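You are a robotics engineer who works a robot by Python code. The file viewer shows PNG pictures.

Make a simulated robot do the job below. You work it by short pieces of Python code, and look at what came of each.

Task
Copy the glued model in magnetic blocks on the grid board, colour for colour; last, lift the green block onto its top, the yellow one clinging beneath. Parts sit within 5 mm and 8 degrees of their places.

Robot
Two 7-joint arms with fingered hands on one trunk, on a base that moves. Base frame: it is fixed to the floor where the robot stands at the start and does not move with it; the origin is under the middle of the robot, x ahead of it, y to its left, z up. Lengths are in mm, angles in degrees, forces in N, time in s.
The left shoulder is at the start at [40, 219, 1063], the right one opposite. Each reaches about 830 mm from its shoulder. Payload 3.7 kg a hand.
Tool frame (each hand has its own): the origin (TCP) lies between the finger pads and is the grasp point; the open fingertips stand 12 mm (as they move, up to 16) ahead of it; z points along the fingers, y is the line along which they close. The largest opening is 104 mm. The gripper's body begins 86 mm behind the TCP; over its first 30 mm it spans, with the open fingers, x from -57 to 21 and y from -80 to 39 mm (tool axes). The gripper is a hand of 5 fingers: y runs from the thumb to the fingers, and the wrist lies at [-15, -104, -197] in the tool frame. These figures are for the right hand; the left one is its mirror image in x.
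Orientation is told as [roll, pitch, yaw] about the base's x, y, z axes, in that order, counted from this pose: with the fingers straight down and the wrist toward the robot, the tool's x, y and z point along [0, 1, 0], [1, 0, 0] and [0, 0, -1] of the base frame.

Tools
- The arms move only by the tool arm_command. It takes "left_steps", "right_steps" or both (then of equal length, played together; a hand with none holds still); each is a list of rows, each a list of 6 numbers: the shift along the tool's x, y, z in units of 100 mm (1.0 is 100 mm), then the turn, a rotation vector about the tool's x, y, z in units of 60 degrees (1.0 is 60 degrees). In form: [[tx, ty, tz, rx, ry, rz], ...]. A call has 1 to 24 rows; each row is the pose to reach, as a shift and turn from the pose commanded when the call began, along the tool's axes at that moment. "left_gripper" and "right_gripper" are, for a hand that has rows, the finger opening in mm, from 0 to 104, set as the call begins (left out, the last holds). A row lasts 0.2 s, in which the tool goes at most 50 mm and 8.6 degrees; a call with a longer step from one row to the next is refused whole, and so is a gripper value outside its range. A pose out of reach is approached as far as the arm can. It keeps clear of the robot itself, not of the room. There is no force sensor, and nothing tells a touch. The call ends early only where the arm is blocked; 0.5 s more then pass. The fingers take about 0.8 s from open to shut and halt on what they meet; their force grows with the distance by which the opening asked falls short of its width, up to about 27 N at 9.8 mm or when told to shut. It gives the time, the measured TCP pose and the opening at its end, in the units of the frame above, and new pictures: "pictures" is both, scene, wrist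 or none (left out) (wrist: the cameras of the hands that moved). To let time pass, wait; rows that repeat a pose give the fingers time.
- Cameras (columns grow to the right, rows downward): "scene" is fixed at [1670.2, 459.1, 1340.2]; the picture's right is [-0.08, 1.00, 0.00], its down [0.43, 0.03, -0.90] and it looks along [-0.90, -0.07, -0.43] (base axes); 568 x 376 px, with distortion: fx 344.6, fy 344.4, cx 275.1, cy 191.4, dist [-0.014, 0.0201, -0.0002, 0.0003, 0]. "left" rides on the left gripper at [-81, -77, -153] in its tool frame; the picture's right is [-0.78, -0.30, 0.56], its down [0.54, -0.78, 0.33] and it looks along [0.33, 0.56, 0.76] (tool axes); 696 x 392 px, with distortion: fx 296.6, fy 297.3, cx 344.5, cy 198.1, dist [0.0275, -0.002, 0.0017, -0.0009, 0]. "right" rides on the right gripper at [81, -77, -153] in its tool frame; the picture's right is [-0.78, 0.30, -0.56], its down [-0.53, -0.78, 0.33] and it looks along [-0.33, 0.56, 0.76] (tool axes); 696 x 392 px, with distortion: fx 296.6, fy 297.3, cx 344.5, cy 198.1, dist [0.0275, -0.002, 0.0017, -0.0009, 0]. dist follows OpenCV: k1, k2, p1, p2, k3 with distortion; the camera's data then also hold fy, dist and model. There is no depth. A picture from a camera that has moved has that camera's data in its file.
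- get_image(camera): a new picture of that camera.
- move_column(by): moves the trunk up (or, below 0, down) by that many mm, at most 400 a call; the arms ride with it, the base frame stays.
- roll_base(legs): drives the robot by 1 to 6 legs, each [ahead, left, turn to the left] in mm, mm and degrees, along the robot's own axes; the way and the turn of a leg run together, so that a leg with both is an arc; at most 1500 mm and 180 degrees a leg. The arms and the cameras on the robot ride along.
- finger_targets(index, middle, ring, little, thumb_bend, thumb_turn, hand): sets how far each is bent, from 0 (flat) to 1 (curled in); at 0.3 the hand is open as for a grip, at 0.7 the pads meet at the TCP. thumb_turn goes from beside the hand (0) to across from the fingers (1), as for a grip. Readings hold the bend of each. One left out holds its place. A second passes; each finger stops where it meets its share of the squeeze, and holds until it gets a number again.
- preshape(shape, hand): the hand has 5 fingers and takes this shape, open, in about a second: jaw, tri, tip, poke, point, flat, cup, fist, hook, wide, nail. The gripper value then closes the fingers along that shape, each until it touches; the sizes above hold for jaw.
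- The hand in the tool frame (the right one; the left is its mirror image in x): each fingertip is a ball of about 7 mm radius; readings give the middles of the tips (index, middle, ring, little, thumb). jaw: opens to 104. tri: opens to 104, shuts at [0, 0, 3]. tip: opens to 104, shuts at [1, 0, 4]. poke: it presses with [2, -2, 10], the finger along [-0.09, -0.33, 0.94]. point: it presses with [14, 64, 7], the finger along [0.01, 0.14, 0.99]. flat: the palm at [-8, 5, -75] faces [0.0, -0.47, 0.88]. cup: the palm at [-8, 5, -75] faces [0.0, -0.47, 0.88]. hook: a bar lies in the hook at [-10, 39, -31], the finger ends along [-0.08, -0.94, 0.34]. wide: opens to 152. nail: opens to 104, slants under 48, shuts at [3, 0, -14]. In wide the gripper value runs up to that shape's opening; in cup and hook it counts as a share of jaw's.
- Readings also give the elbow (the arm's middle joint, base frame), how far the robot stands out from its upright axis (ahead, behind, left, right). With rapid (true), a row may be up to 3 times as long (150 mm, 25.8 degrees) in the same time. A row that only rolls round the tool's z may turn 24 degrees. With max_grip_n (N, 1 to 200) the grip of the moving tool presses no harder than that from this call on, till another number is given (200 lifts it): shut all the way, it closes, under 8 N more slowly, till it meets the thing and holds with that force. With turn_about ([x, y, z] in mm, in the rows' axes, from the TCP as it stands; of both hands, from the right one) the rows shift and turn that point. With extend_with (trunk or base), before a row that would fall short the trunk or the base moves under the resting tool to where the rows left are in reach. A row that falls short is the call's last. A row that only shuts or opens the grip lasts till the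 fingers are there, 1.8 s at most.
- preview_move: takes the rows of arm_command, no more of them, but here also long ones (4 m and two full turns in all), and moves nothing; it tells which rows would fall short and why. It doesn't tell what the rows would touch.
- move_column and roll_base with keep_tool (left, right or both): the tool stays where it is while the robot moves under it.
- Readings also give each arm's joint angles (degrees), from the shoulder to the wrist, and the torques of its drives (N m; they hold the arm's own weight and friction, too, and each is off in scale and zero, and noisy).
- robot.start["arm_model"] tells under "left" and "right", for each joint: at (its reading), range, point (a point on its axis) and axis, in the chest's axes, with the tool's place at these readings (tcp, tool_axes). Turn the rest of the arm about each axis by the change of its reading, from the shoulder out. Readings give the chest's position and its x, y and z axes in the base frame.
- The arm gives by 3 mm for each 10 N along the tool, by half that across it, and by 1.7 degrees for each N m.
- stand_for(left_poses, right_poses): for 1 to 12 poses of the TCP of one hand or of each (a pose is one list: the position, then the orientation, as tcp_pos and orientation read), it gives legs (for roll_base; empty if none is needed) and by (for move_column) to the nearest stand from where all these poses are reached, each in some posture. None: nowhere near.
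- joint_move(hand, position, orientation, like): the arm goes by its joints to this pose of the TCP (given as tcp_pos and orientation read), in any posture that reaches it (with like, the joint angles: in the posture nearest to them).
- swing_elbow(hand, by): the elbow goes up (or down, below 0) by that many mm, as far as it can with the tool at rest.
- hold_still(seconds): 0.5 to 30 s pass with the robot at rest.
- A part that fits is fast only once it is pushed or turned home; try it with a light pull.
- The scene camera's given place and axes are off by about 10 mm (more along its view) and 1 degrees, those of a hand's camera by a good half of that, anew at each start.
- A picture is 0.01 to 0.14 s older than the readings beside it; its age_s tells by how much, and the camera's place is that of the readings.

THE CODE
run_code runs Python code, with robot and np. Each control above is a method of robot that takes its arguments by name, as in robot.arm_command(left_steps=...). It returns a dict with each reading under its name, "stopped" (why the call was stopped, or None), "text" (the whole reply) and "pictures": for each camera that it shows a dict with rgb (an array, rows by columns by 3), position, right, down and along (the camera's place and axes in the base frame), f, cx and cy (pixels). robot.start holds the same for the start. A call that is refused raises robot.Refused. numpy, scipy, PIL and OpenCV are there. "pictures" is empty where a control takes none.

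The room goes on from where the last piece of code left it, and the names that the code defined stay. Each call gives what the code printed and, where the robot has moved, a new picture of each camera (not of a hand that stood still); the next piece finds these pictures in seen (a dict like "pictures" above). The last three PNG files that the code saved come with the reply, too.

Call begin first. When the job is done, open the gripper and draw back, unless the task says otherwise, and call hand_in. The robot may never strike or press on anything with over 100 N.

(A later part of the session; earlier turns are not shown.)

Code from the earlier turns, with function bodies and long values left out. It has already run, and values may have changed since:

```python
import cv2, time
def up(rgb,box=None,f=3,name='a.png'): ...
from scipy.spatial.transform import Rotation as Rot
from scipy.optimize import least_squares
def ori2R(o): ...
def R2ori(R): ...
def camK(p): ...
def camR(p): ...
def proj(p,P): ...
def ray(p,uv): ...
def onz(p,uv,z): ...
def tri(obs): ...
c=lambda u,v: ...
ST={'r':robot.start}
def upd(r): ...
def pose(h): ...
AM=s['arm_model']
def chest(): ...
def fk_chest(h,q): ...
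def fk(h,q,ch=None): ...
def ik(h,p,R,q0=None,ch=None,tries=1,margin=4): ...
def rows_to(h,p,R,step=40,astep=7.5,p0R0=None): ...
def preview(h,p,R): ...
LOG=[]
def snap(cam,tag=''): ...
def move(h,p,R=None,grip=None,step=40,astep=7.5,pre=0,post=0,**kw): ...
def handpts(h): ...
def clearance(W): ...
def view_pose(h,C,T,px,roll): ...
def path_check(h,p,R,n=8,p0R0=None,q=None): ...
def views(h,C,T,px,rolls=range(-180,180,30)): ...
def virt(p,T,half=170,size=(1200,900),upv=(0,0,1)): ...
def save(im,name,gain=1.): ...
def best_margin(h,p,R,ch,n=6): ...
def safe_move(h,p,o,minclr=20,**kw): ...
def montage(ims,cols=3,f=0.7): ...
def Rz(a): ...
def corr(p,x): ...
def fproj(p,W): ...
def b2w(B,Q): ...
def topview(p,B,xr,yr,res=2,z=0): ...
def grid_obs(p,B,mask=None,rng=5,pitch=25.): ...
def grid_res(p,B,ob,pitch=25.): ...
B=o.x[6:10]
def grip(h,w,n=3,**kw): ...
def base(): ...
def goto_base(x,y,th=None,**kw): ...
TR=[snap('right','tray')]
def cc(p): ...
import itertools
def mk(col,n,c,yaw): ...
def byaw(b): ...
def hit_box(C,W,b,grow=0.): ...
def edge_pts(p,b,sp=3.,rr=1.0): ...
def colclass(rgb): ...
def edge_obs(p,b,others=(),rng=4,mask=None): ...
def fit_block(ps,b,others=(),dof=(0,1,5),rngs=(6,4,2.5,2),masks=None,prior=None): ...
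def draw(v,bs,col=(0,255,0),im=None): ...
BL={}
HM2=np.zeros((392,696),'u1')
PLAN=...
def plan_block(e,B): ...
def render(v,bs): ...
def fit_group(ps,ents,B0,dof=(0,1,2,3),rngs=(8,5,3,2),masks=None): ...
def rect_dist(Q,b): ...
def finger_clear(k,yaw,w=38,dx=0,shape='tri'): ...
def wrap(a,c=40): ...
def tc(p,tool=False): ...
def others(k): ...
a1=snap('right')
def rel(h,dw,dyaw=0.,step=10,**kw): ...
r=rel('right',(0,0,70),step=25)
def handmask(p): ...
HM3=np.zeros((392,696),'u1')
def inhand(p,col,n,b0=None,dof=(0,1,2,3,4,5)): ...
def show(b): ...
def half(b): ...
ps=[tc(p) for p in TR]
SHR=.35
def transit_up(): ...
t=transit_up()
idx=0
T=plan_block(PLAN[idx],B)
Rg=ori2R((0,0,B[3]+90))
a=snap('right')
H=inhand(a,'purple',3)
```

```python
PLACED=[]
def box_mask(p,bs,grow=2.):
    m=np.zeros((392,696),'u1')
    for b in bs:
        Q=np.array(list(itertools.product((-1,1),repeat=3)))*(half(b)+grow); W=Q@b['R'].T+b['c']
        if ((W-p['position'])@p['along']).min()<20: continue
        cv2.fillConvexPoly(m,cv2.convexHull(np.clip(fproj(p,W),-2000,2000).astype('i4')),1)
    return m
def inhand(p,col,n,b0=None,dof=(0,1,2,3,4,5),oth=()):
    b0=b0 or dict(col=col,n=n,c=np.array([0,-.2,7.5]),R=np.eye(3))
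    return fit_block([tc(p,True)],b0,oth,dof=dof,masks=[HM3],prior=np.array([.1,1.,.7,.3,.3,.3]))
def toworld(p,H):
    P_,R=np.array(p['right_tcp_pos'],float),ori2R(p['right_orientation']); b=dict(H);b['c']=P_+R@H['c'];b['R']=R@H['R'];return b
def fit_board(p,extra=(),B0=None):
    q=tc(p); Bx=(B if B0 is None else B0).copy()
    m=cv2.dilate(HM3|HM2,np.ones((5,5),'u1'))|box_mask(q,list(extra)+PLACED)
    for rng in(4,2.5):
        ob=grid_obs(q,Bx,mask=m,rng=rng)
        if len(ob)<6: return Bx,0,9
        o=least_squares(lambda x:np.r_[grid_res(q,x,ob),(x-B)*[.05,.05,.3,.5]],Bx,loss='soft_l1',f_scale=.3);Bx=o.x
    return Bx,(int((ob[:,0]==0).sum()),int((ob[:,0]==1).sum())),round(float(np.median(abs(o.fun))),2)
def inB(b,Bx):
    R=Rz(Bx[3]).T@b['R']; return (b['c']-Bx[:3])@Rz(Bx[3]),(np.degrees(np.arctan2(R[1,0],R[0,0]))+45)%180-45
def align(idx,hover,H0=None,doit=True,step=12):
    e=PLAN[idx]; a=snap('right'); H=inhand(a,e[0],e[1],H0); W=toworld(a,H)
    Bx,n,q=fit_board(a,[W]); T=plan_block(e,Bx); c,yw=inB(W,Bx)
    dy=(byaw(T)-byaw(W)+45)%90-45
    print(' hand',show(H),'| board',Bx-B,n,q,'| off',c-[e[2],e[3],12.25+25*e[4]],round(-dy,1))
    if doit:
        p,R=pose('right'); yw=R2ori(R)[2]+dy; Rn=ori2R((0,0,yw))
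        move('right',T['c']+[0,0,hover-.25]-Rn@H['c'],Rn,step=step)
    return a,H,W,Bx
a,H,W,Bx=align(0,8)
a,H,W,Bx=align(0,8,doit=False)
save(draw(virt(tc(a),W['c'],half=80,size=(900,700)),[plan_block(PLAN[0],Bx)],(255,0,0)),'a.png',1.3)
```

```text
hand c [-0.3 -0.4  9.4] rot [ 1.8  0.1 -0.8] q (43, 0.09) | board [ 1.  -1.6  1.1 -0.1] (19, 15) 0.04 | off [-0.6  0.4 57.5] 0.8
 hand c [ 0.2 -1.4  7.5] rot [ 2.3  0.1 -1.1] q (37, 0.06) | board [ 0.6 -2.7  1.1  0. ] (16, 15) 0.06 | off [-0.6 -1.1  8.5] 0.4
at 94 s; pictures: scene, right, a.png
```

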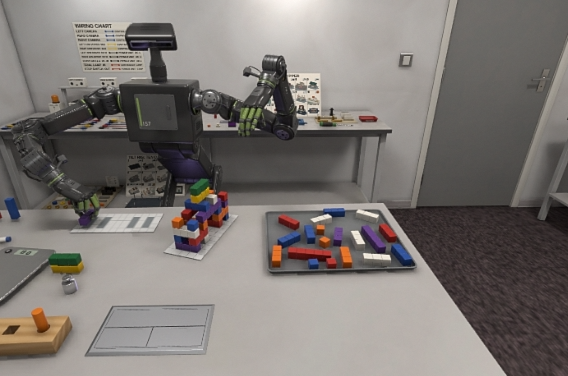

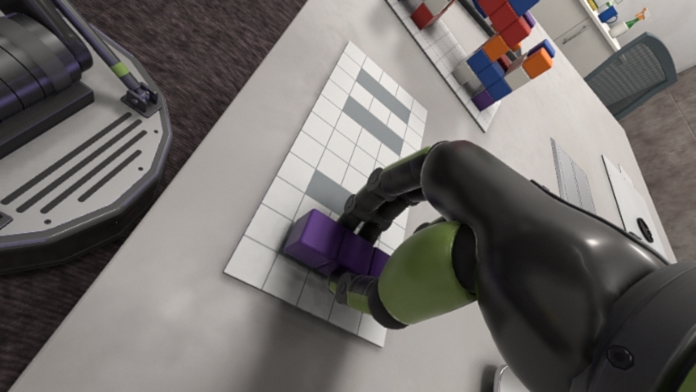

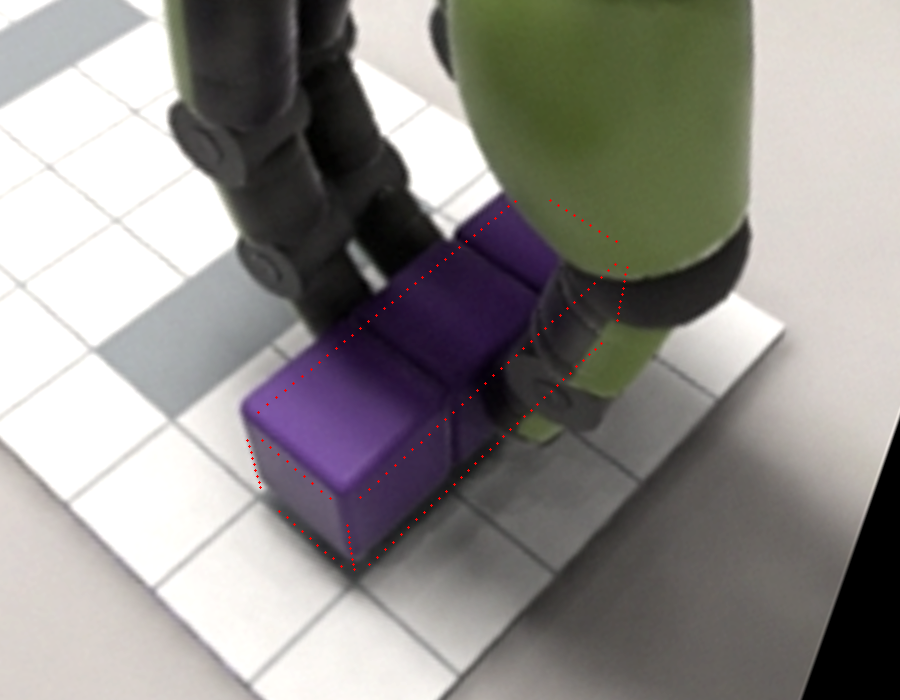

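```python
a,H,W,Bx=align(0,-0.3,step=5)
a,H,W,Bx=align(0,0,doit=False)
r=grip('right',36,n=1);print(r['right_gripper_width'],r['right_fingertips'])
rel('right',(0,0,25),step=8); rel('right',(0,0,45),step=25)
def check(idx,back=True):
    e=PLAN[idx]
    if back:
        p,R=pose('right'); move('right',p+R@np.array([-45,25,0]),R)
    a=snap('right'); T=plan_block(e,B); Bx,n,q=fit_board(a,[T]); T=plan_block(e,Bx); T['c'][2]-=.25
    F=fit_block([tc(a)],T,PLACED,masks=[HM2]); c,yw=inB(F,Bx)
    print(' placed',e[:2],'err',c[:2]-[e[2],e[3]],'yaw',round(yw,1),F['q'],'board',Bx-B,n,q)
    F2=mk(e[0],e[1],b2w(B,c),B[3]+e[5]+yw)
    return a,F,F2
a,F,F2=check(0);PLACED.append(F2)
save(draw(virt(tc(a),F['c'],half=80,size=(900,700)),[F]),'a.png',1.2)
```

```text
hand c [ 0.3 -1.6  7.6] rot [ 2.3  0.3 -0.9] q (38, 0.07) | board [ 0.6 -2.6  1.1  0. ] (16, 15) 0.05 | off [-0.6 -1.2  8.5] 0.1
 hand c [-0.3 -0.4  9.2] rot [ 1.4  0.4 -1. ] q (34, 0.09) | board [ 0.9 -1.7  1.3 -0. ] (16, 15) 0.05 | off [ 0.7  0.8 -1.2] 0.3
35.8 [[8.2, 25.4, 4.8], [-9.1, 25.8, 2.9], [-25.0, -7.3, -55.8], [-36.7, -8.2, -63.7], [-0.4, -26.1, 3.0]]
 placed ('purple', 3) err [-0.2 -0.6] yaw -0.5 (53, 0.48) board [-0.  -0.6  1.3 -0.1] (24, 24) 0.06
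at 99 s; pictures: scene, right, a.png
```

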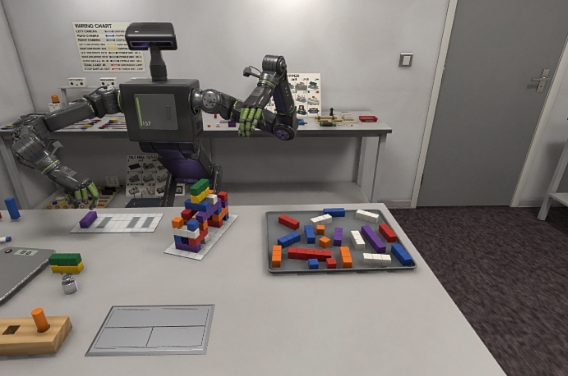

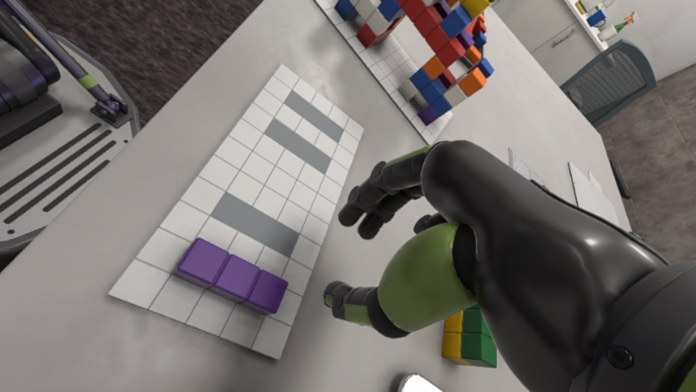

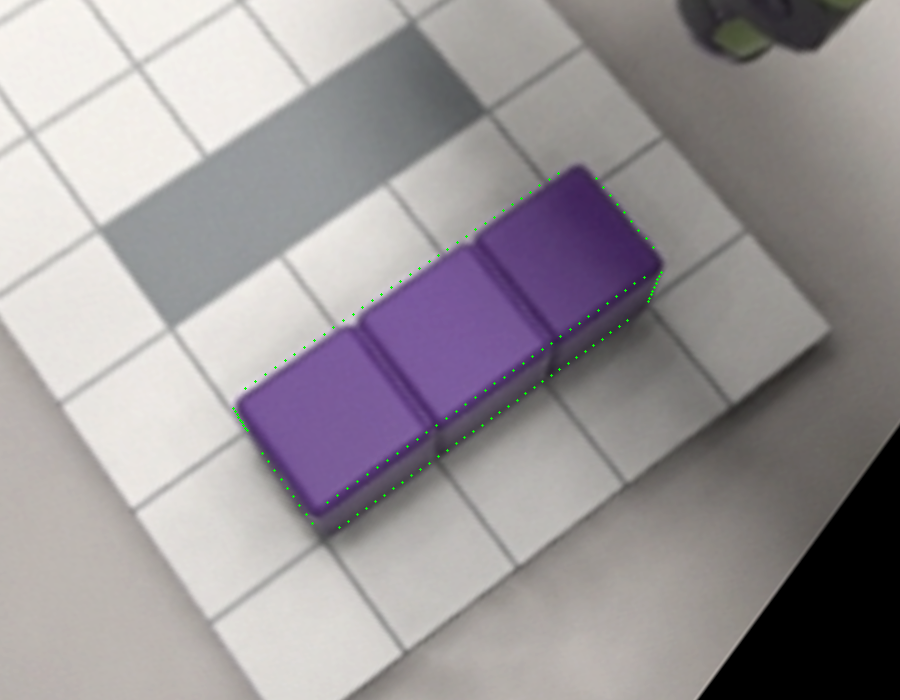

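```python
def xlim(y): return 540-0.102*y-265
QREF=np.array([77,45,-75,90,100,-70,0.])
def stand(c,yaw,zs=(752,),heads=(0,15,30,-15,40)):
    rg=np.array(AM['right']['range']);best=None
    for th in heads:
        for xr,yr in[(480,-140),(530,-160),(570,-200),(600,-220)]:
            bxy=np.array(c[:2])-Rz(th)[:2,:2]@[xr,yr]
            if bxy[0]>xlim(bxy[1]): continue
            ch=(np.r_[bxy+Rz(th)[:2,:2]@[4,0],1062.],Rz(th));sc=99
            for z in zs:
                e,q=ik('right',np.r_[c[:2],z],ori2R((0,0,yaw)),QREF,ch); sc=min(sc,np.minimum(q-rg[:,0],rg[:,1]-q).min()-10*e,q[3]-25)
            sc=min(sc,25)-abs(th)*.1
            if best is None or sc>best[0]: best=(sc,bxy,th,q)
    return best
def to_stand(c,yaw,**kw):
    sc,bxy,th,q=stand(c,yaw,**kw); print(' stand',round(sc),bxy,th,q); assert sc>5
    t=transit_up(); move('right',t,ori2R((0,0,yaw-th+base()[2])))
    b0=base()
    if abs(th-b0[2])<3: goto_base(bxy[0],bxy[1],th)
    elif abs(b0[2])<3:
        goto_base(min(bxy[0],b0[0]),bxy[1],0); goto_base(bxy[0],bxy[1],th)
    else:
        goto_base(b0[0],b0[1],0); goto_base(min(bxy[0],b0[0]),bxy[1],0)
        if abs(th)>3 or abs(bxy[0]-base()[0])>25: goto_base(bxy[0],bxy[1],th)
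def approach(k,yaw=None,w=38,dx=0,dy=0):
    b=BL[k]; y=wrap(byaw(b)+90,40 if yaw is None else yaw)
    print(k,'yaw',round(y),finger_clear(k,y,w,dx))
    to_stand(b['c'],y)
    R=ori2R((0,0,y))
    assert safe_move('right',b['c']+[0,0,75]+R@np.array([-25,15,0]),R,grip=w)
    a=snap('right');b=fit_block([tc(a)],b,others(k),masks=[HM2]);print(' fit',b['c']-BL[k]['c'],round(byaw(b)-byaw(BL[k]),1),b['q'])
    y=wrap(byaw(b)+90,y);R=ori2R((0,0,y))
    move('right',b['c']+[0,0,33]+R@np.array([dx,dy,0]),R,step=25)
    a=snap('right');b2=fit_block([tc(a)],b,others(k),masks=[HM2],rngs=(4,3,2));print(' fit',b2['c']-b['c'],round(byaw(b2)-byaw(b),1),b2['q'])
    BL[k]=b2
    save(draw(virt(tc(a),b2['c'],half=90,size=(800,600)),[b2]),'a.png',1.2)
    return y
def grasp(k,y,dx=0,dy=0,dz=7.2,force=10):
    b=BL[k];R=ori2R((0,0,y))
    move('right',b['c']+[0,0,dz]+R@np.array([dx,dy,0]),R,step=10)
    a1=snap('right')
    r=grip('right',0,n=1,max_grip_n=force);print(' width',r['right_gripper_width'],r['right_fingertips'][:2],r['right_fingertips'][4])
    rel('right',(0,0,32),step=8); r=rel('right',(0,0,70),step=25)
    a=snap('right');H=inhand(a,b['col'],b['n'],dict(col=b['col'],n=b['n'],c=np.array([-dx,-.2,dz]),R=np.eye(3)));print(' width',r['right_gripper_width'],show(H))
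    save(np.hstack([virt(tc(a1,True),H['c'],half=70,size=(600,500),upv=(0,0,-1))['rgb'],draw(virt(tc(a,True),H['c'],half=70,size=(600,500),upv=(0,0,-1)),[H])]),'b.png',1.3)
    assert 17<r['right_gripper_width']<27
    del BL[k]; return H
y=approach('whiteC')
```

```text
whiteC yaw -30 [(31, 'purple5'), (79, 'blueD')]
 stand 25 [ 16.6 900.5] 0 [ 73.1  36.6 -87.1  93.4  38.8 -83.4  91.6]
base [ 30.1 915.5  -0.6] out [502.0, 397.0, 591.0, 455.0]
 fit [-3.3 -0.3  0. ] 1.1 (57, 0.26)
 fit [0. 0. 0.] 0.0 (0, 9)
at 112 s; pictures: scene, right, left, a.png
```

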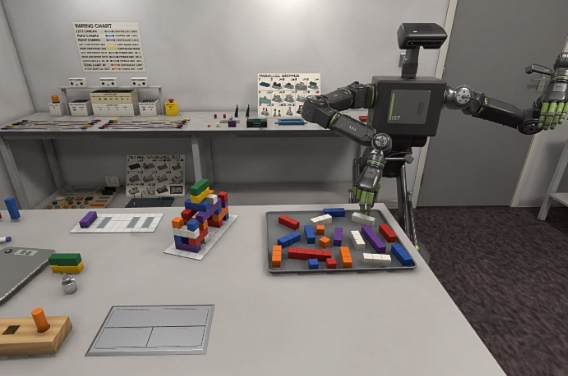

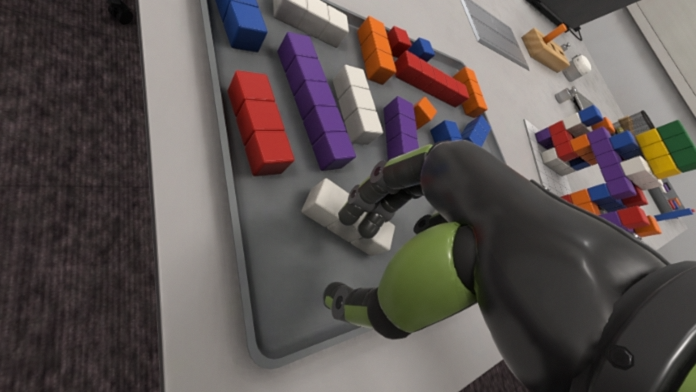

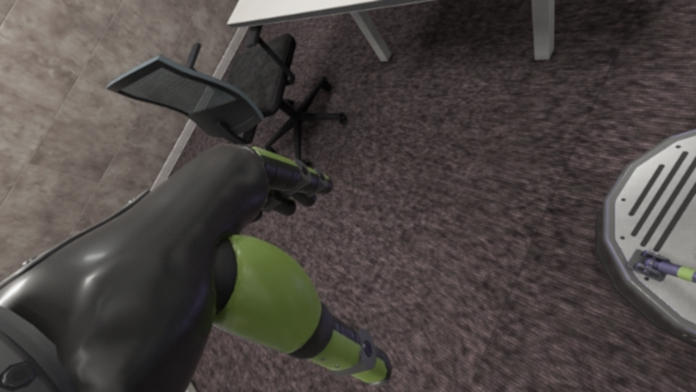

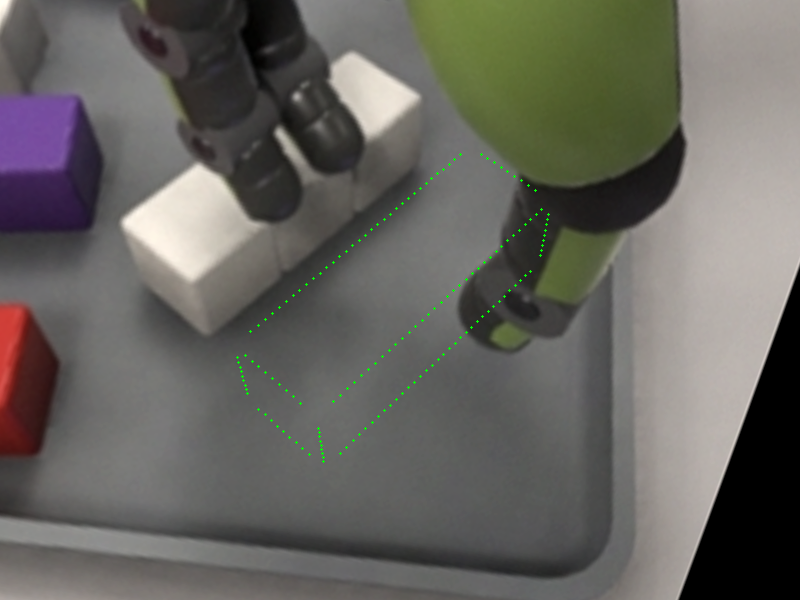

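```python
print(ST['r']['text'])
for p in LOG[-2:]: print(p['right_tcp_pos'],p['right_orientation'],p['position'],tc(p)['position'],p['age_s'],p['right_joint angles'])
print(BL['whiteC'])
n_=snap('right')
save(np.vstack([np.hstack([cv2.resize(draw(tc(p),list(BL.values())),None,fx=1.3,fy=1.3) for p in pp]) for pp in(LOG[-3:-1],[n_,TR[1]])]),'a.png')
```

```text
time_s: 112.3
left_tcp_pos: [351.5, 1331.4, 1029.3]
left_orientation: [0.0, 0.5, -30.9]
left_gripper_width: 103.6
left_shape: jaw
left_bend: [0.3, 0.3, 0.3, 0.3, 0.3, 0.97]
left_fingertips: [[-5.7, 58.6, 3.8], [11.3, 58.7, 4.6], [28.3, 60.5, 0.0], [42.6, 56.7, -19.1], [-0.8, -58.5, 2.1]]
left_joint angles: [14.7, 70.4, 40.3, 114.6, 98.8, -111.5, -5.0]
left_joint torques: [4.75, 11.52, 4.62, -0.17, 0.17, 0.84, 0.06]
left_elbow: [117.6, 1437.3, 981.3]
right_tcp_pos: [584.9, 702.4, 778.1]
right_orientation: [-0.1, -0.1, -28.9]
right_gripper_width: 37.5
right_shape: tri
right_bend: [0.55, 0.55, 0.95, 0.96, 0.56, 1.0]
right_fingertips: [[8.9, 26.2, 4.2], [-8.6, 26.8, 3.5], [-25.0, -7.3, -55.8], [-37.1, -7.6, -62.1], [-0.3, -26.8, 2.7]]
right_joint angles: [89.5, 39.0, -106.5, 98.7, 48.5, -75.8, 98.9]
right_joint torques: [15.47, -0.1, 6.12, -0.14, -0.75, -0.21, -0.03]
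right_elbow: [321.5, 504.9, 1061.5]
right joints allow a turn about the tool's z of: [120.0, -60.0]
trunk travel left (down, up): [-304.0, 167.0]
robot x, y, heading: [30.1, 915.0, -0.6]
stands out: [611.0, 396.0, 588.0, 475.0]
chest position: [33.3, 915.9, 1066.3]
chest axes: [[0.9999, -0.0136, -0.0012], [0.0136, 0.9999, -0.0012], [0.0013, 0.0012, 1.0]]
[587.1, 671.2, 820.8] [-0.2, 0.1, -30.3] [562.9 780.1 973.6] [559.7 788.9 973.7] 0.017 [94.2, 43.4, -104.4, 99.8, 53.2, -77.9, 93.6]
[584.9, 702.4, 778.1] [-0.1, -0.1, -28.9] [556.9 809.8 930. ] [554.  819.5 930.9] 0.018 [89.5, 39.0, -106.5, 98.7, 48.5, -75.8, 98.9]
{'col': 'white', 'n': 3, 'c': array([583.3, 700.3, 745.3]), 'R': array([[ 0.5, -0.9,  0. ],
       [ 0.9,  0.5,  0. ],
       [ 0. ,  0. ,  1. ]]), 'q': (0, 9)}
at 112 s; pictures: a.png
```

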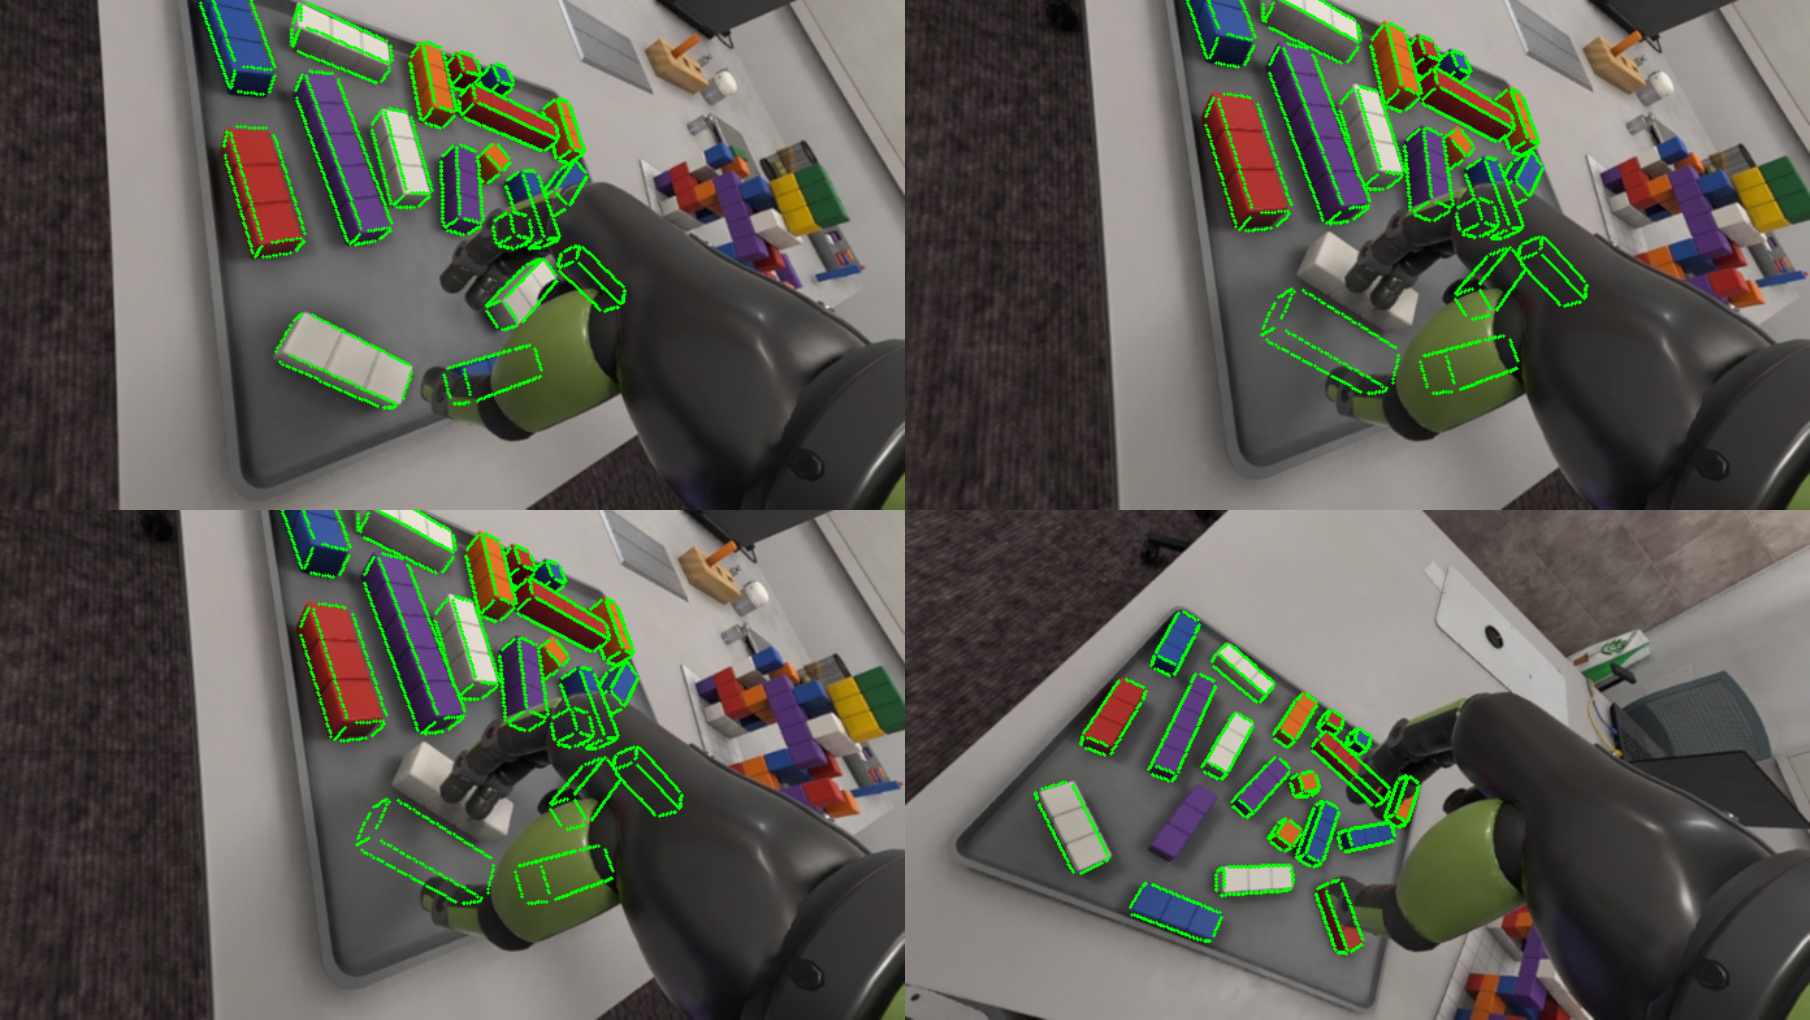

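```python
def search_block(p,b,oth,rad=60,yaws=(0,)):
    cl=colclass(cv2.blur(p['rgb'],(3,3)))[b['col']]&(HM2==0)&(box_mask(p,oth,0)==0);best=None
    for dyw in yaws:
      for dx in np.arange(-rad,rad+1,4):
        for dy in np.arange(-rad,rad+1,4):
            t=dict(b);t['c']=b['c']+[dx,dy,0];t['R']=Rz(dyw)@b['R'];m=box_mask(p,[t],0)>0
            sc=(cl&m).sum()-0.5*(m&~cl&(HM2==0)).sum()
            if best is None or sc>best[0]: best=(sc,t)
    return best[1]
rel('right',(0,0,45),step=20)
p,R=pose('right');move('right',p+R@np.array([-25,50,0]),R)
a=snap('right');k='whiteC'
t=search_block(tc(a),BL[k],others(k),48);b=fit_block([tc(a)],t,others(k),masks=[HM2]);print(b['c']-BL[k]['c'],byaw(b),b['q'])
BL[k]=b;print(finger_clear(k,wrap(byaw(b)+90)))
save(draw(virt(tc(a),b['c'],half=120,size=(800,600)),list(BL.values())),'a.png',1.2)
```

```text
[ 34.9 -26.    0. ] 60.95811450638521 (81, 0.19)
[(5, 'purple5'), (57, 'blueD')]
at 114 s; pictures: scene, right, a.png
```

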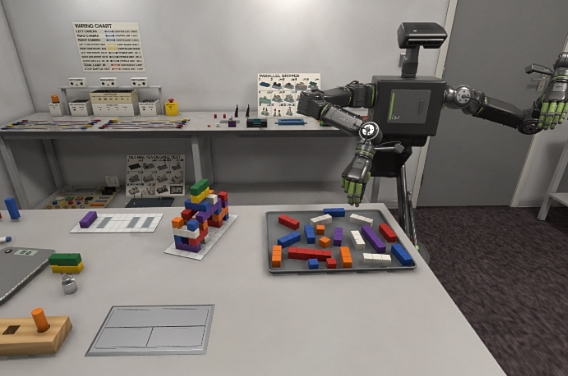

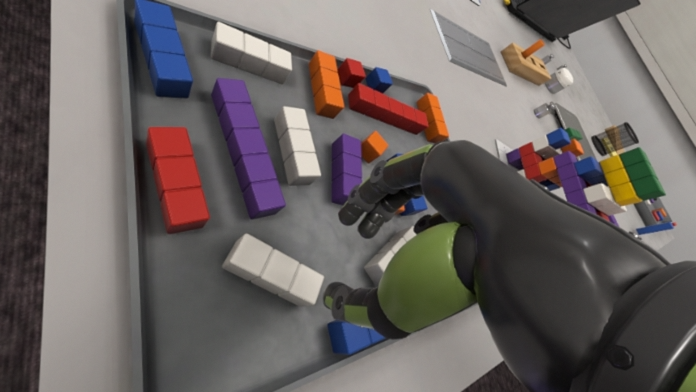

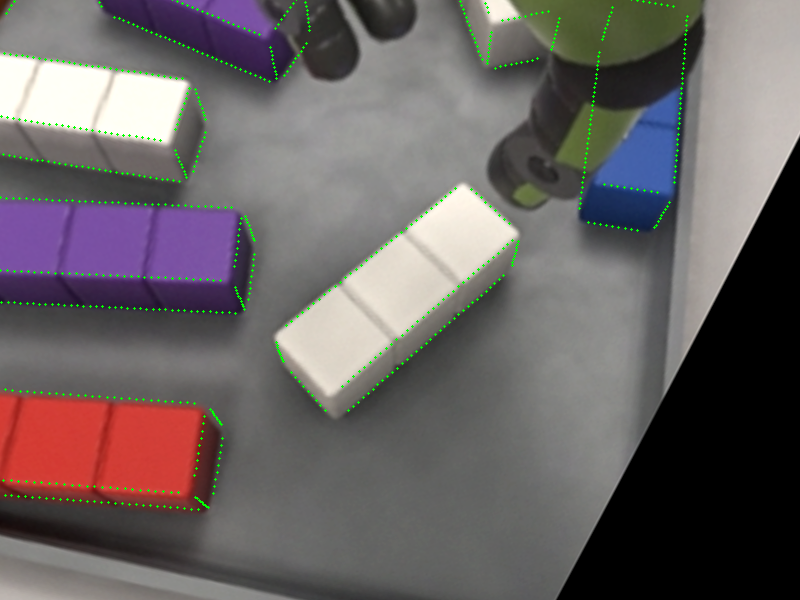

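```python
def near(k,y,dx=0,dy=0):
    b=BL[k];y=wrap(byaw(b)+90,y);R=ori2R((0,0,y))
    move('right',b['c']+[0,0,35]+R@np.array([dx,dy,0]),R,step=25)
    a=snap('right');b2=fit_block([tc(a)],b,others(k),masks=[HM2],rngs=(4,3,2));print(' fit',b2['c']-b['c'],round(byaw(b2)-byaw(b),1),b2['q'])
    save(draw(virt(tc(a),b2['c'],half=90,size=(800,600)),[b2]),'a.png',1.2)
    assert b2['q'][0]>(22 if b['n']>1 else 12) and np.linalg.norm(b2['c']-b['c'])<3.5,'block not where expected'
    BL[k]=b2; return y
def approach(k,yaw=None,w=38,dx=0,dy=0):
    b=BL[k]; y=wrap(byaw(b)+90,40 if yaw is None else yaw)
    print(k,'yaw',round(y),finger_clear(k,y,w,dx))
    to_stand(b['c'],y)
    R=ori2R((0,0,y))
    assert safe_move('right',b['c']+[0,0,75]+R@np.array([-25,15,0]),R,grip=w)
    a=snap('right');b=fit_block([tc(a)],b,others(k),masks=[HM2]);print(' fit',b['c']-BL[k]['c'],round(byaw(b)-byaw(BL[k]),1),b['q'])
    assert b['q'][0]>(30 if b['n']>1 else 15),'block not where expected'
    BL[k]=b
    return near(k,y,dx,dy)
y=near('whiteC',-29); H=grasp('whiteC',y)
```

```text
fit [0.6 1.4 0. ] 0.3 (58, 0.15)
 width 19.9 [[9.4, 17.2, 3.4], [-8.0, 17.3, 4.0]] [-0.6, -19.7, 3.4]
 width 19.1 c [ 0.2 -2.5  6.9] rot [-0.9 -0.6  1. ] q (51, 0.12)
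at 120 s; pictures: scene, right, a.png, b.png
```

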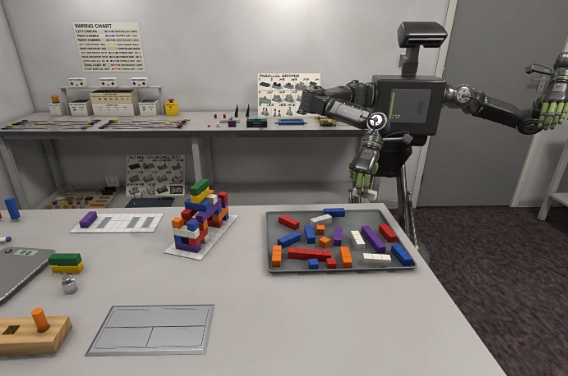

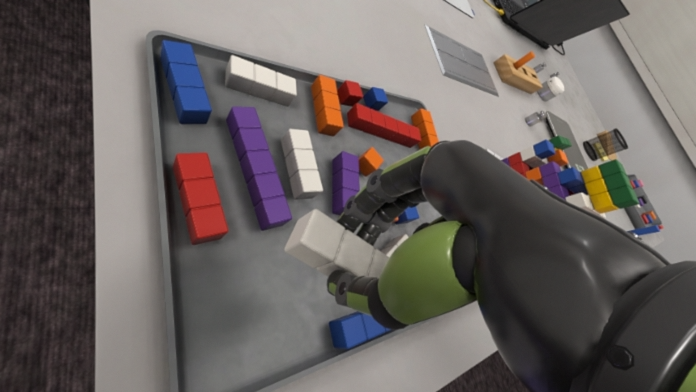

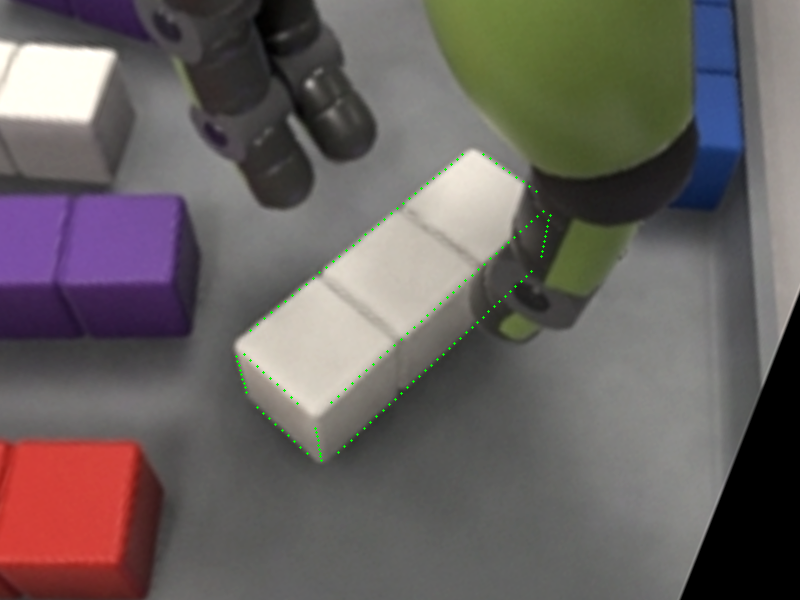

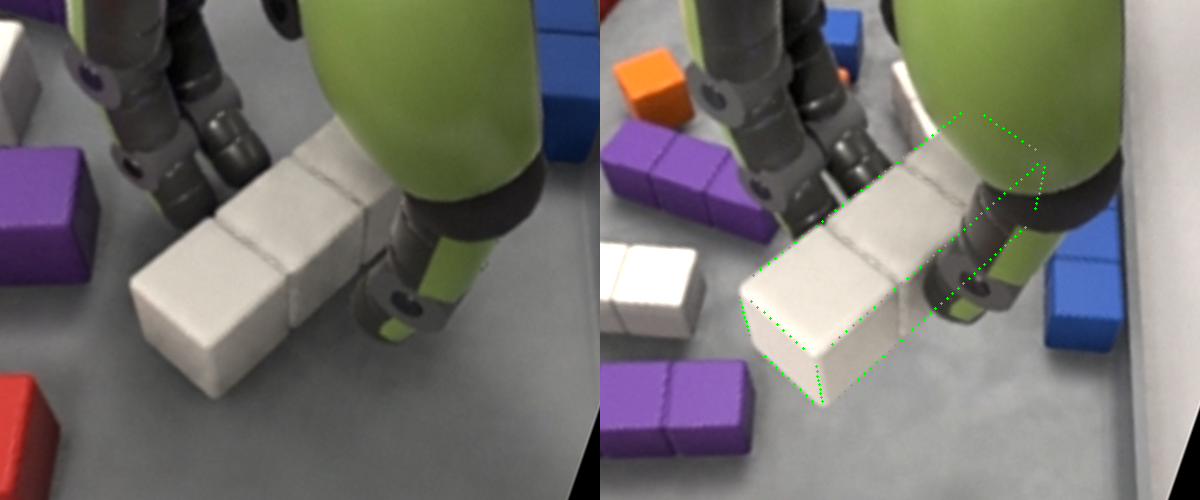

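```python
def inhand2(p,H0,oth=()):
    return fit_block([tc(p,True)],H0,oth,dof=(0,1,2,3,4,5),masks=[HM3],rngs=(4,2.5,2),prior=np.array([1.,1.5,2.,.7,.7,.7]))
def placed_in(Bx):
    out=[]
    for b in PLACED:
        c,_=inB(b,B); t=dict(b);t['c']=b2w(Bx,c);t['R']=Rz(Bx[3]-B[3])@b['R'];out.append(t)
    return out
def survey(a,Bx,extra=(),which=None,update=False):
    q=tc(a); ps=placed_in(Bx); out={}
    for i,b in enumerate(ps):
        if which is not None and i not in which: continue
        F=fit_block([q],b,[x for x in ps if x is not b]+list(extra),masks=[HM2|HM3],rngs=(5,3,2),prior=np.ones(6)*.2); c,yw=inB(F,Bx);e=PLAN[i]
        print(f'   #{i} {e[0]}{e[1]} err {c[:2]-[e[2],e[3]]} yaw {yw:.1f} q {F["q"]}')
        out[i]=(c,yw,F['q'])
    return out
def align(idx,hover,H0,doit=True,step=12,off=(0,0)):
    e=PLAN[idx]; a=snap('right'); H=inhand2(a,H0); W=toworld(a,H)
    Bx,n,q=fit_board(a,[W]); T=plan_block(e,Bx); T['c']=T['c']+Rz(Bx[3])@np.r_[off,0]; c,yw=inB(W,Bx)
    dy=(byaw(T)-byaw(W)+45)%90-45
    print(' hand',show(H),'| board',Bx-B,n,q,'| off',c-[e[2],e[3],12.25+25*e[4]],round(-dy,1))
    if doit:
        p,R=pose('right'); yw=R2ori(R)[2]+dy; Rn=ori2R((0,0,yw))
        move('right',T['c']+[0,0,hover-.25]-Rn@H['c'],Rn,step=step)
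    return a,H,W,Bx
def carry(idx,H,hover=8,yaw=None,which=None):
    e=PLAN[idx];T=plan_block(e,B); yaw=B[3]+90-e[5] if yaw is None else yaw
    t=transit_up(); move('right',t,ori2R((0,0,yaw+base()[2])))
    if abs(base()[2])>3: goto_base(*base()[:2],0)
    bx=T['c'][0]-490
    if base()[0]<bx-40 : goto_base(base()[0],T['c'][1]+140+100,0)
    goto_base(bx,T['c'][1]+140,0)
    R=ori2R((0,0,yaw))
    assert safe_move('right',T['c']+[0,0,60]-R@H['c'],R)
    assert 17<ST['r']['right_gripper_width']<27
    a,H1,W,Bx=align(idx,hover,H,doit=False); survey(a,Bx,[W],which)
    align(idx,hover,H)
    a,H1,W,Bx=align(idx,hover,H,doit=False)
    v=virt(tc(a),W['c'],half=90,size=(900,700))
    save(draw(v,[W],im=draw(v,placed_in(Bx)+[plan_block(e,Bx)],(255,0,0))),'a.png',1.1)
carry(1,H)
```

```text
base [29.5 30.2 -0.7] out [528.0, 392.0, 586.0, 510.0]
base [193.4 -63.8   0.1] out [530.0, 391.0, 585.0, 511.0]
 hand c [ 0.  -3.1  6.9] rot [ 6.2 -0.5  1.6] q (44, 0.1) | board [ 0.9  0.1  0.4 -0. ] (14, 11) 0.02 | off [-2.3  0.9 60.1] -1.3
   #0 purple3 err [ 0.8 -1. ] yaw -0.3 q (50, 0.08)
 hand c [ 0.1 -3.2  6.9] rot [ 4.1 -0.4  1.2] q (45, 0.11) | board [ 0.9  0.1  0.3 -0. ] (14, 11) 0.02 | off [-2.4  0.9 60.2] -0.9
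 hand c [-0.  -2.6  7. ] rot [-0.6 -0.2  1.2] q (35, 0.11) | board [ 1.1 -1.9  0.5 -0.1] (10, 11) 0.04 | off [0.5 0.2 7.8] -0.5
at 135 s; pictures: scene, right, left, a.png
```

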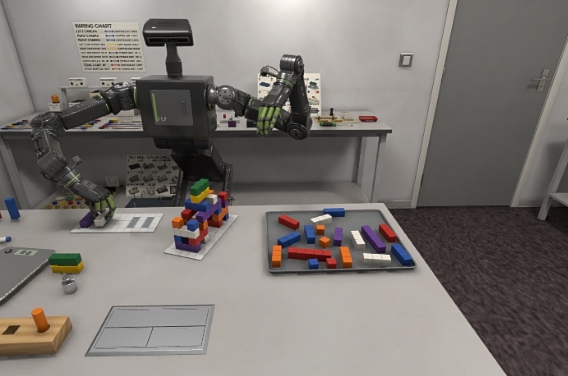

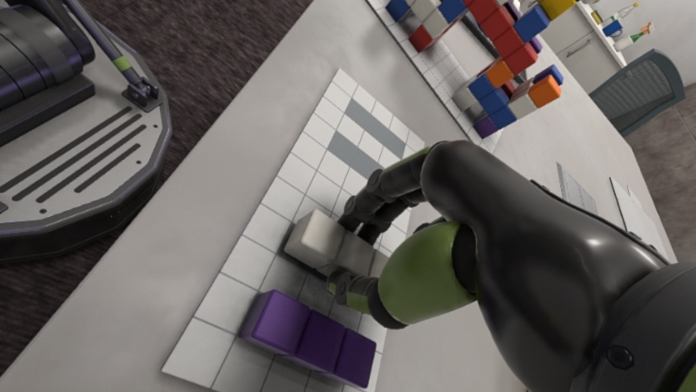

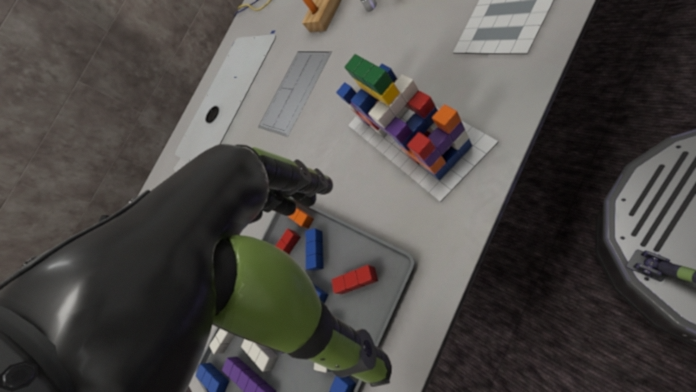

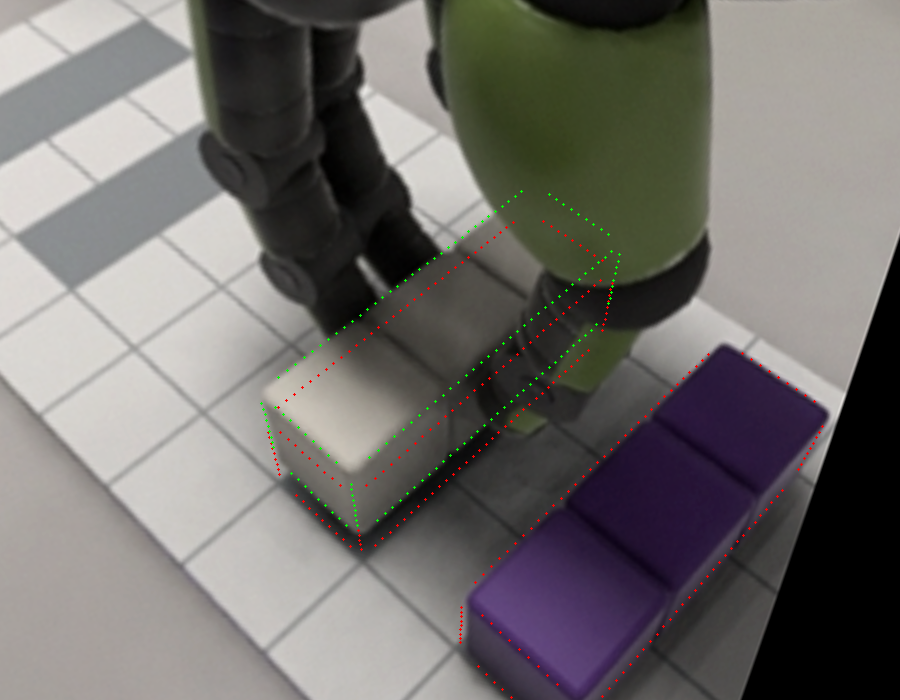

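```python
def place(idx,H,w=32,down=-0.3,off=(0,0),which=None,back=(-45,25)):
    e=PLAN[idx]
    a,H1,W,Bx=align(idx,down,H,step=5,off=off)
    a0,H1,W,Bx=align(idx,0,H,doit=False)
    r=grip('right',w,n=1);print(' open',r['right_gripper_width'],r['right_fingertips'][:2],r['right_fingertips'][4])
    a1=snap('right')
    rel('right',(0,0,24),step=8); rel('right',(0,0,45),step=25)
    p,R=pose('right'); move('right',p+R@np.array([back[0],back[1],0]),R)
    T=plan_block(e,B);T['c'][2]-=.25;PLACED.append(T)
    a=snap('right');Bx,n,q=fit_board(a);print(' board',Bx-B,n,q)
    out=survey(a,Bx,which=which)
    v=virt(tc(a),T['c'],half=130,size=(900,700))
    save(np.hstack([virt(tc(a1),T['c'],half=70,size=(600,700))['rgb'],draw(v,placed_in(Bx),(255,0,0))]),'a.png',1.2)
place(1,H)
```

```text
hand c [-0.  -2.6  7. ] rot [-0.4 -0.2  1.2] q (36, 0.11) | board [ 1.1 -1.9  0.5 -0.1] (10, 11) 0.04 | off [0.4 0.2 7.8] -0.5
 hand c [-0.2 -2.5  6.9] rot [-0.7 -0.8  1.6] q (38, 0.08) | board [ 1.  -1.1  0.1 -0.1] (9, 11) 0.06 | off [0.7 0.8 0.4] -0.3
 open 30.9 [[8.6, 23.5, 3.6], [-9.5, 23.3, 3.7]] [0.4, -23.8, 2.2]
 board [ 1.4 -1.2  0.1 -0. ] (21, 22) 0.05
   #0 purple3 err [ 0.  -0.9] yaw -0.4 q (56, 0.17)
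   #1 white3 err [0.4 0.3] yaw 0.3 q (60, 0.07)
at 140 s; pictures: scene, right, a.png
```

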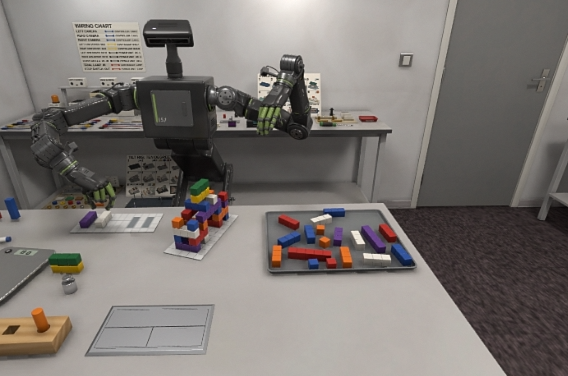

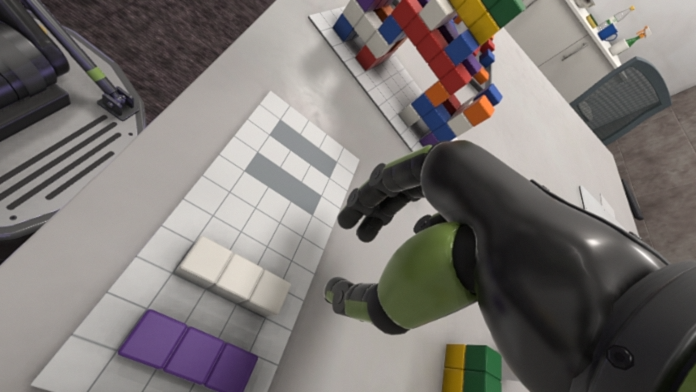

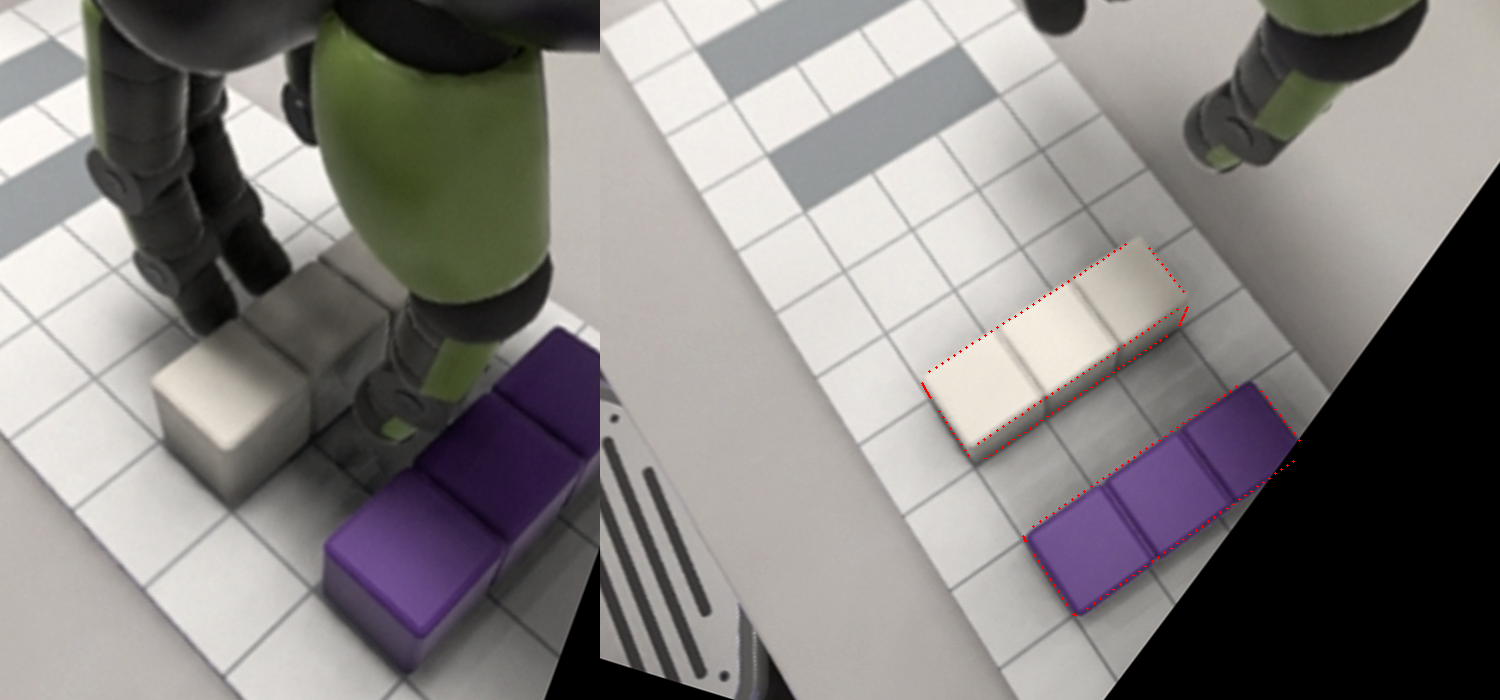

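```python
y=approach('redB'); H=grasp('redB',y)
```

```text
redB yaw -38 [(47, 'blueC'), (43, 'whiteD')]
 stand 25 [ 76.7 628. ] 0 [ 75.8  34.  -90.6  91.1  41.2 -87.2  99.7]
base [ 73.8 630.1  -0.4] out [502.0, 392.0, 588.0, 442.0]
 fit [0.7 1.6 0. ] 0.2 (68, 0.09)
 fit [-1.4 -0.7  0. ] 0.2 (58, 0.11)
 width 20.9 [[9.8, 17.1, 3.9], [-8.1, 17.3, 4.4]] [0.6, -18.3, 3.2]
 width 20.0 c [ 0.  -2.1  7.2] rot [ 0.4 -1.5  1.3] q (54, 0.13)
at 157 s; pictures: scene, right, left, a.png, b.png
```

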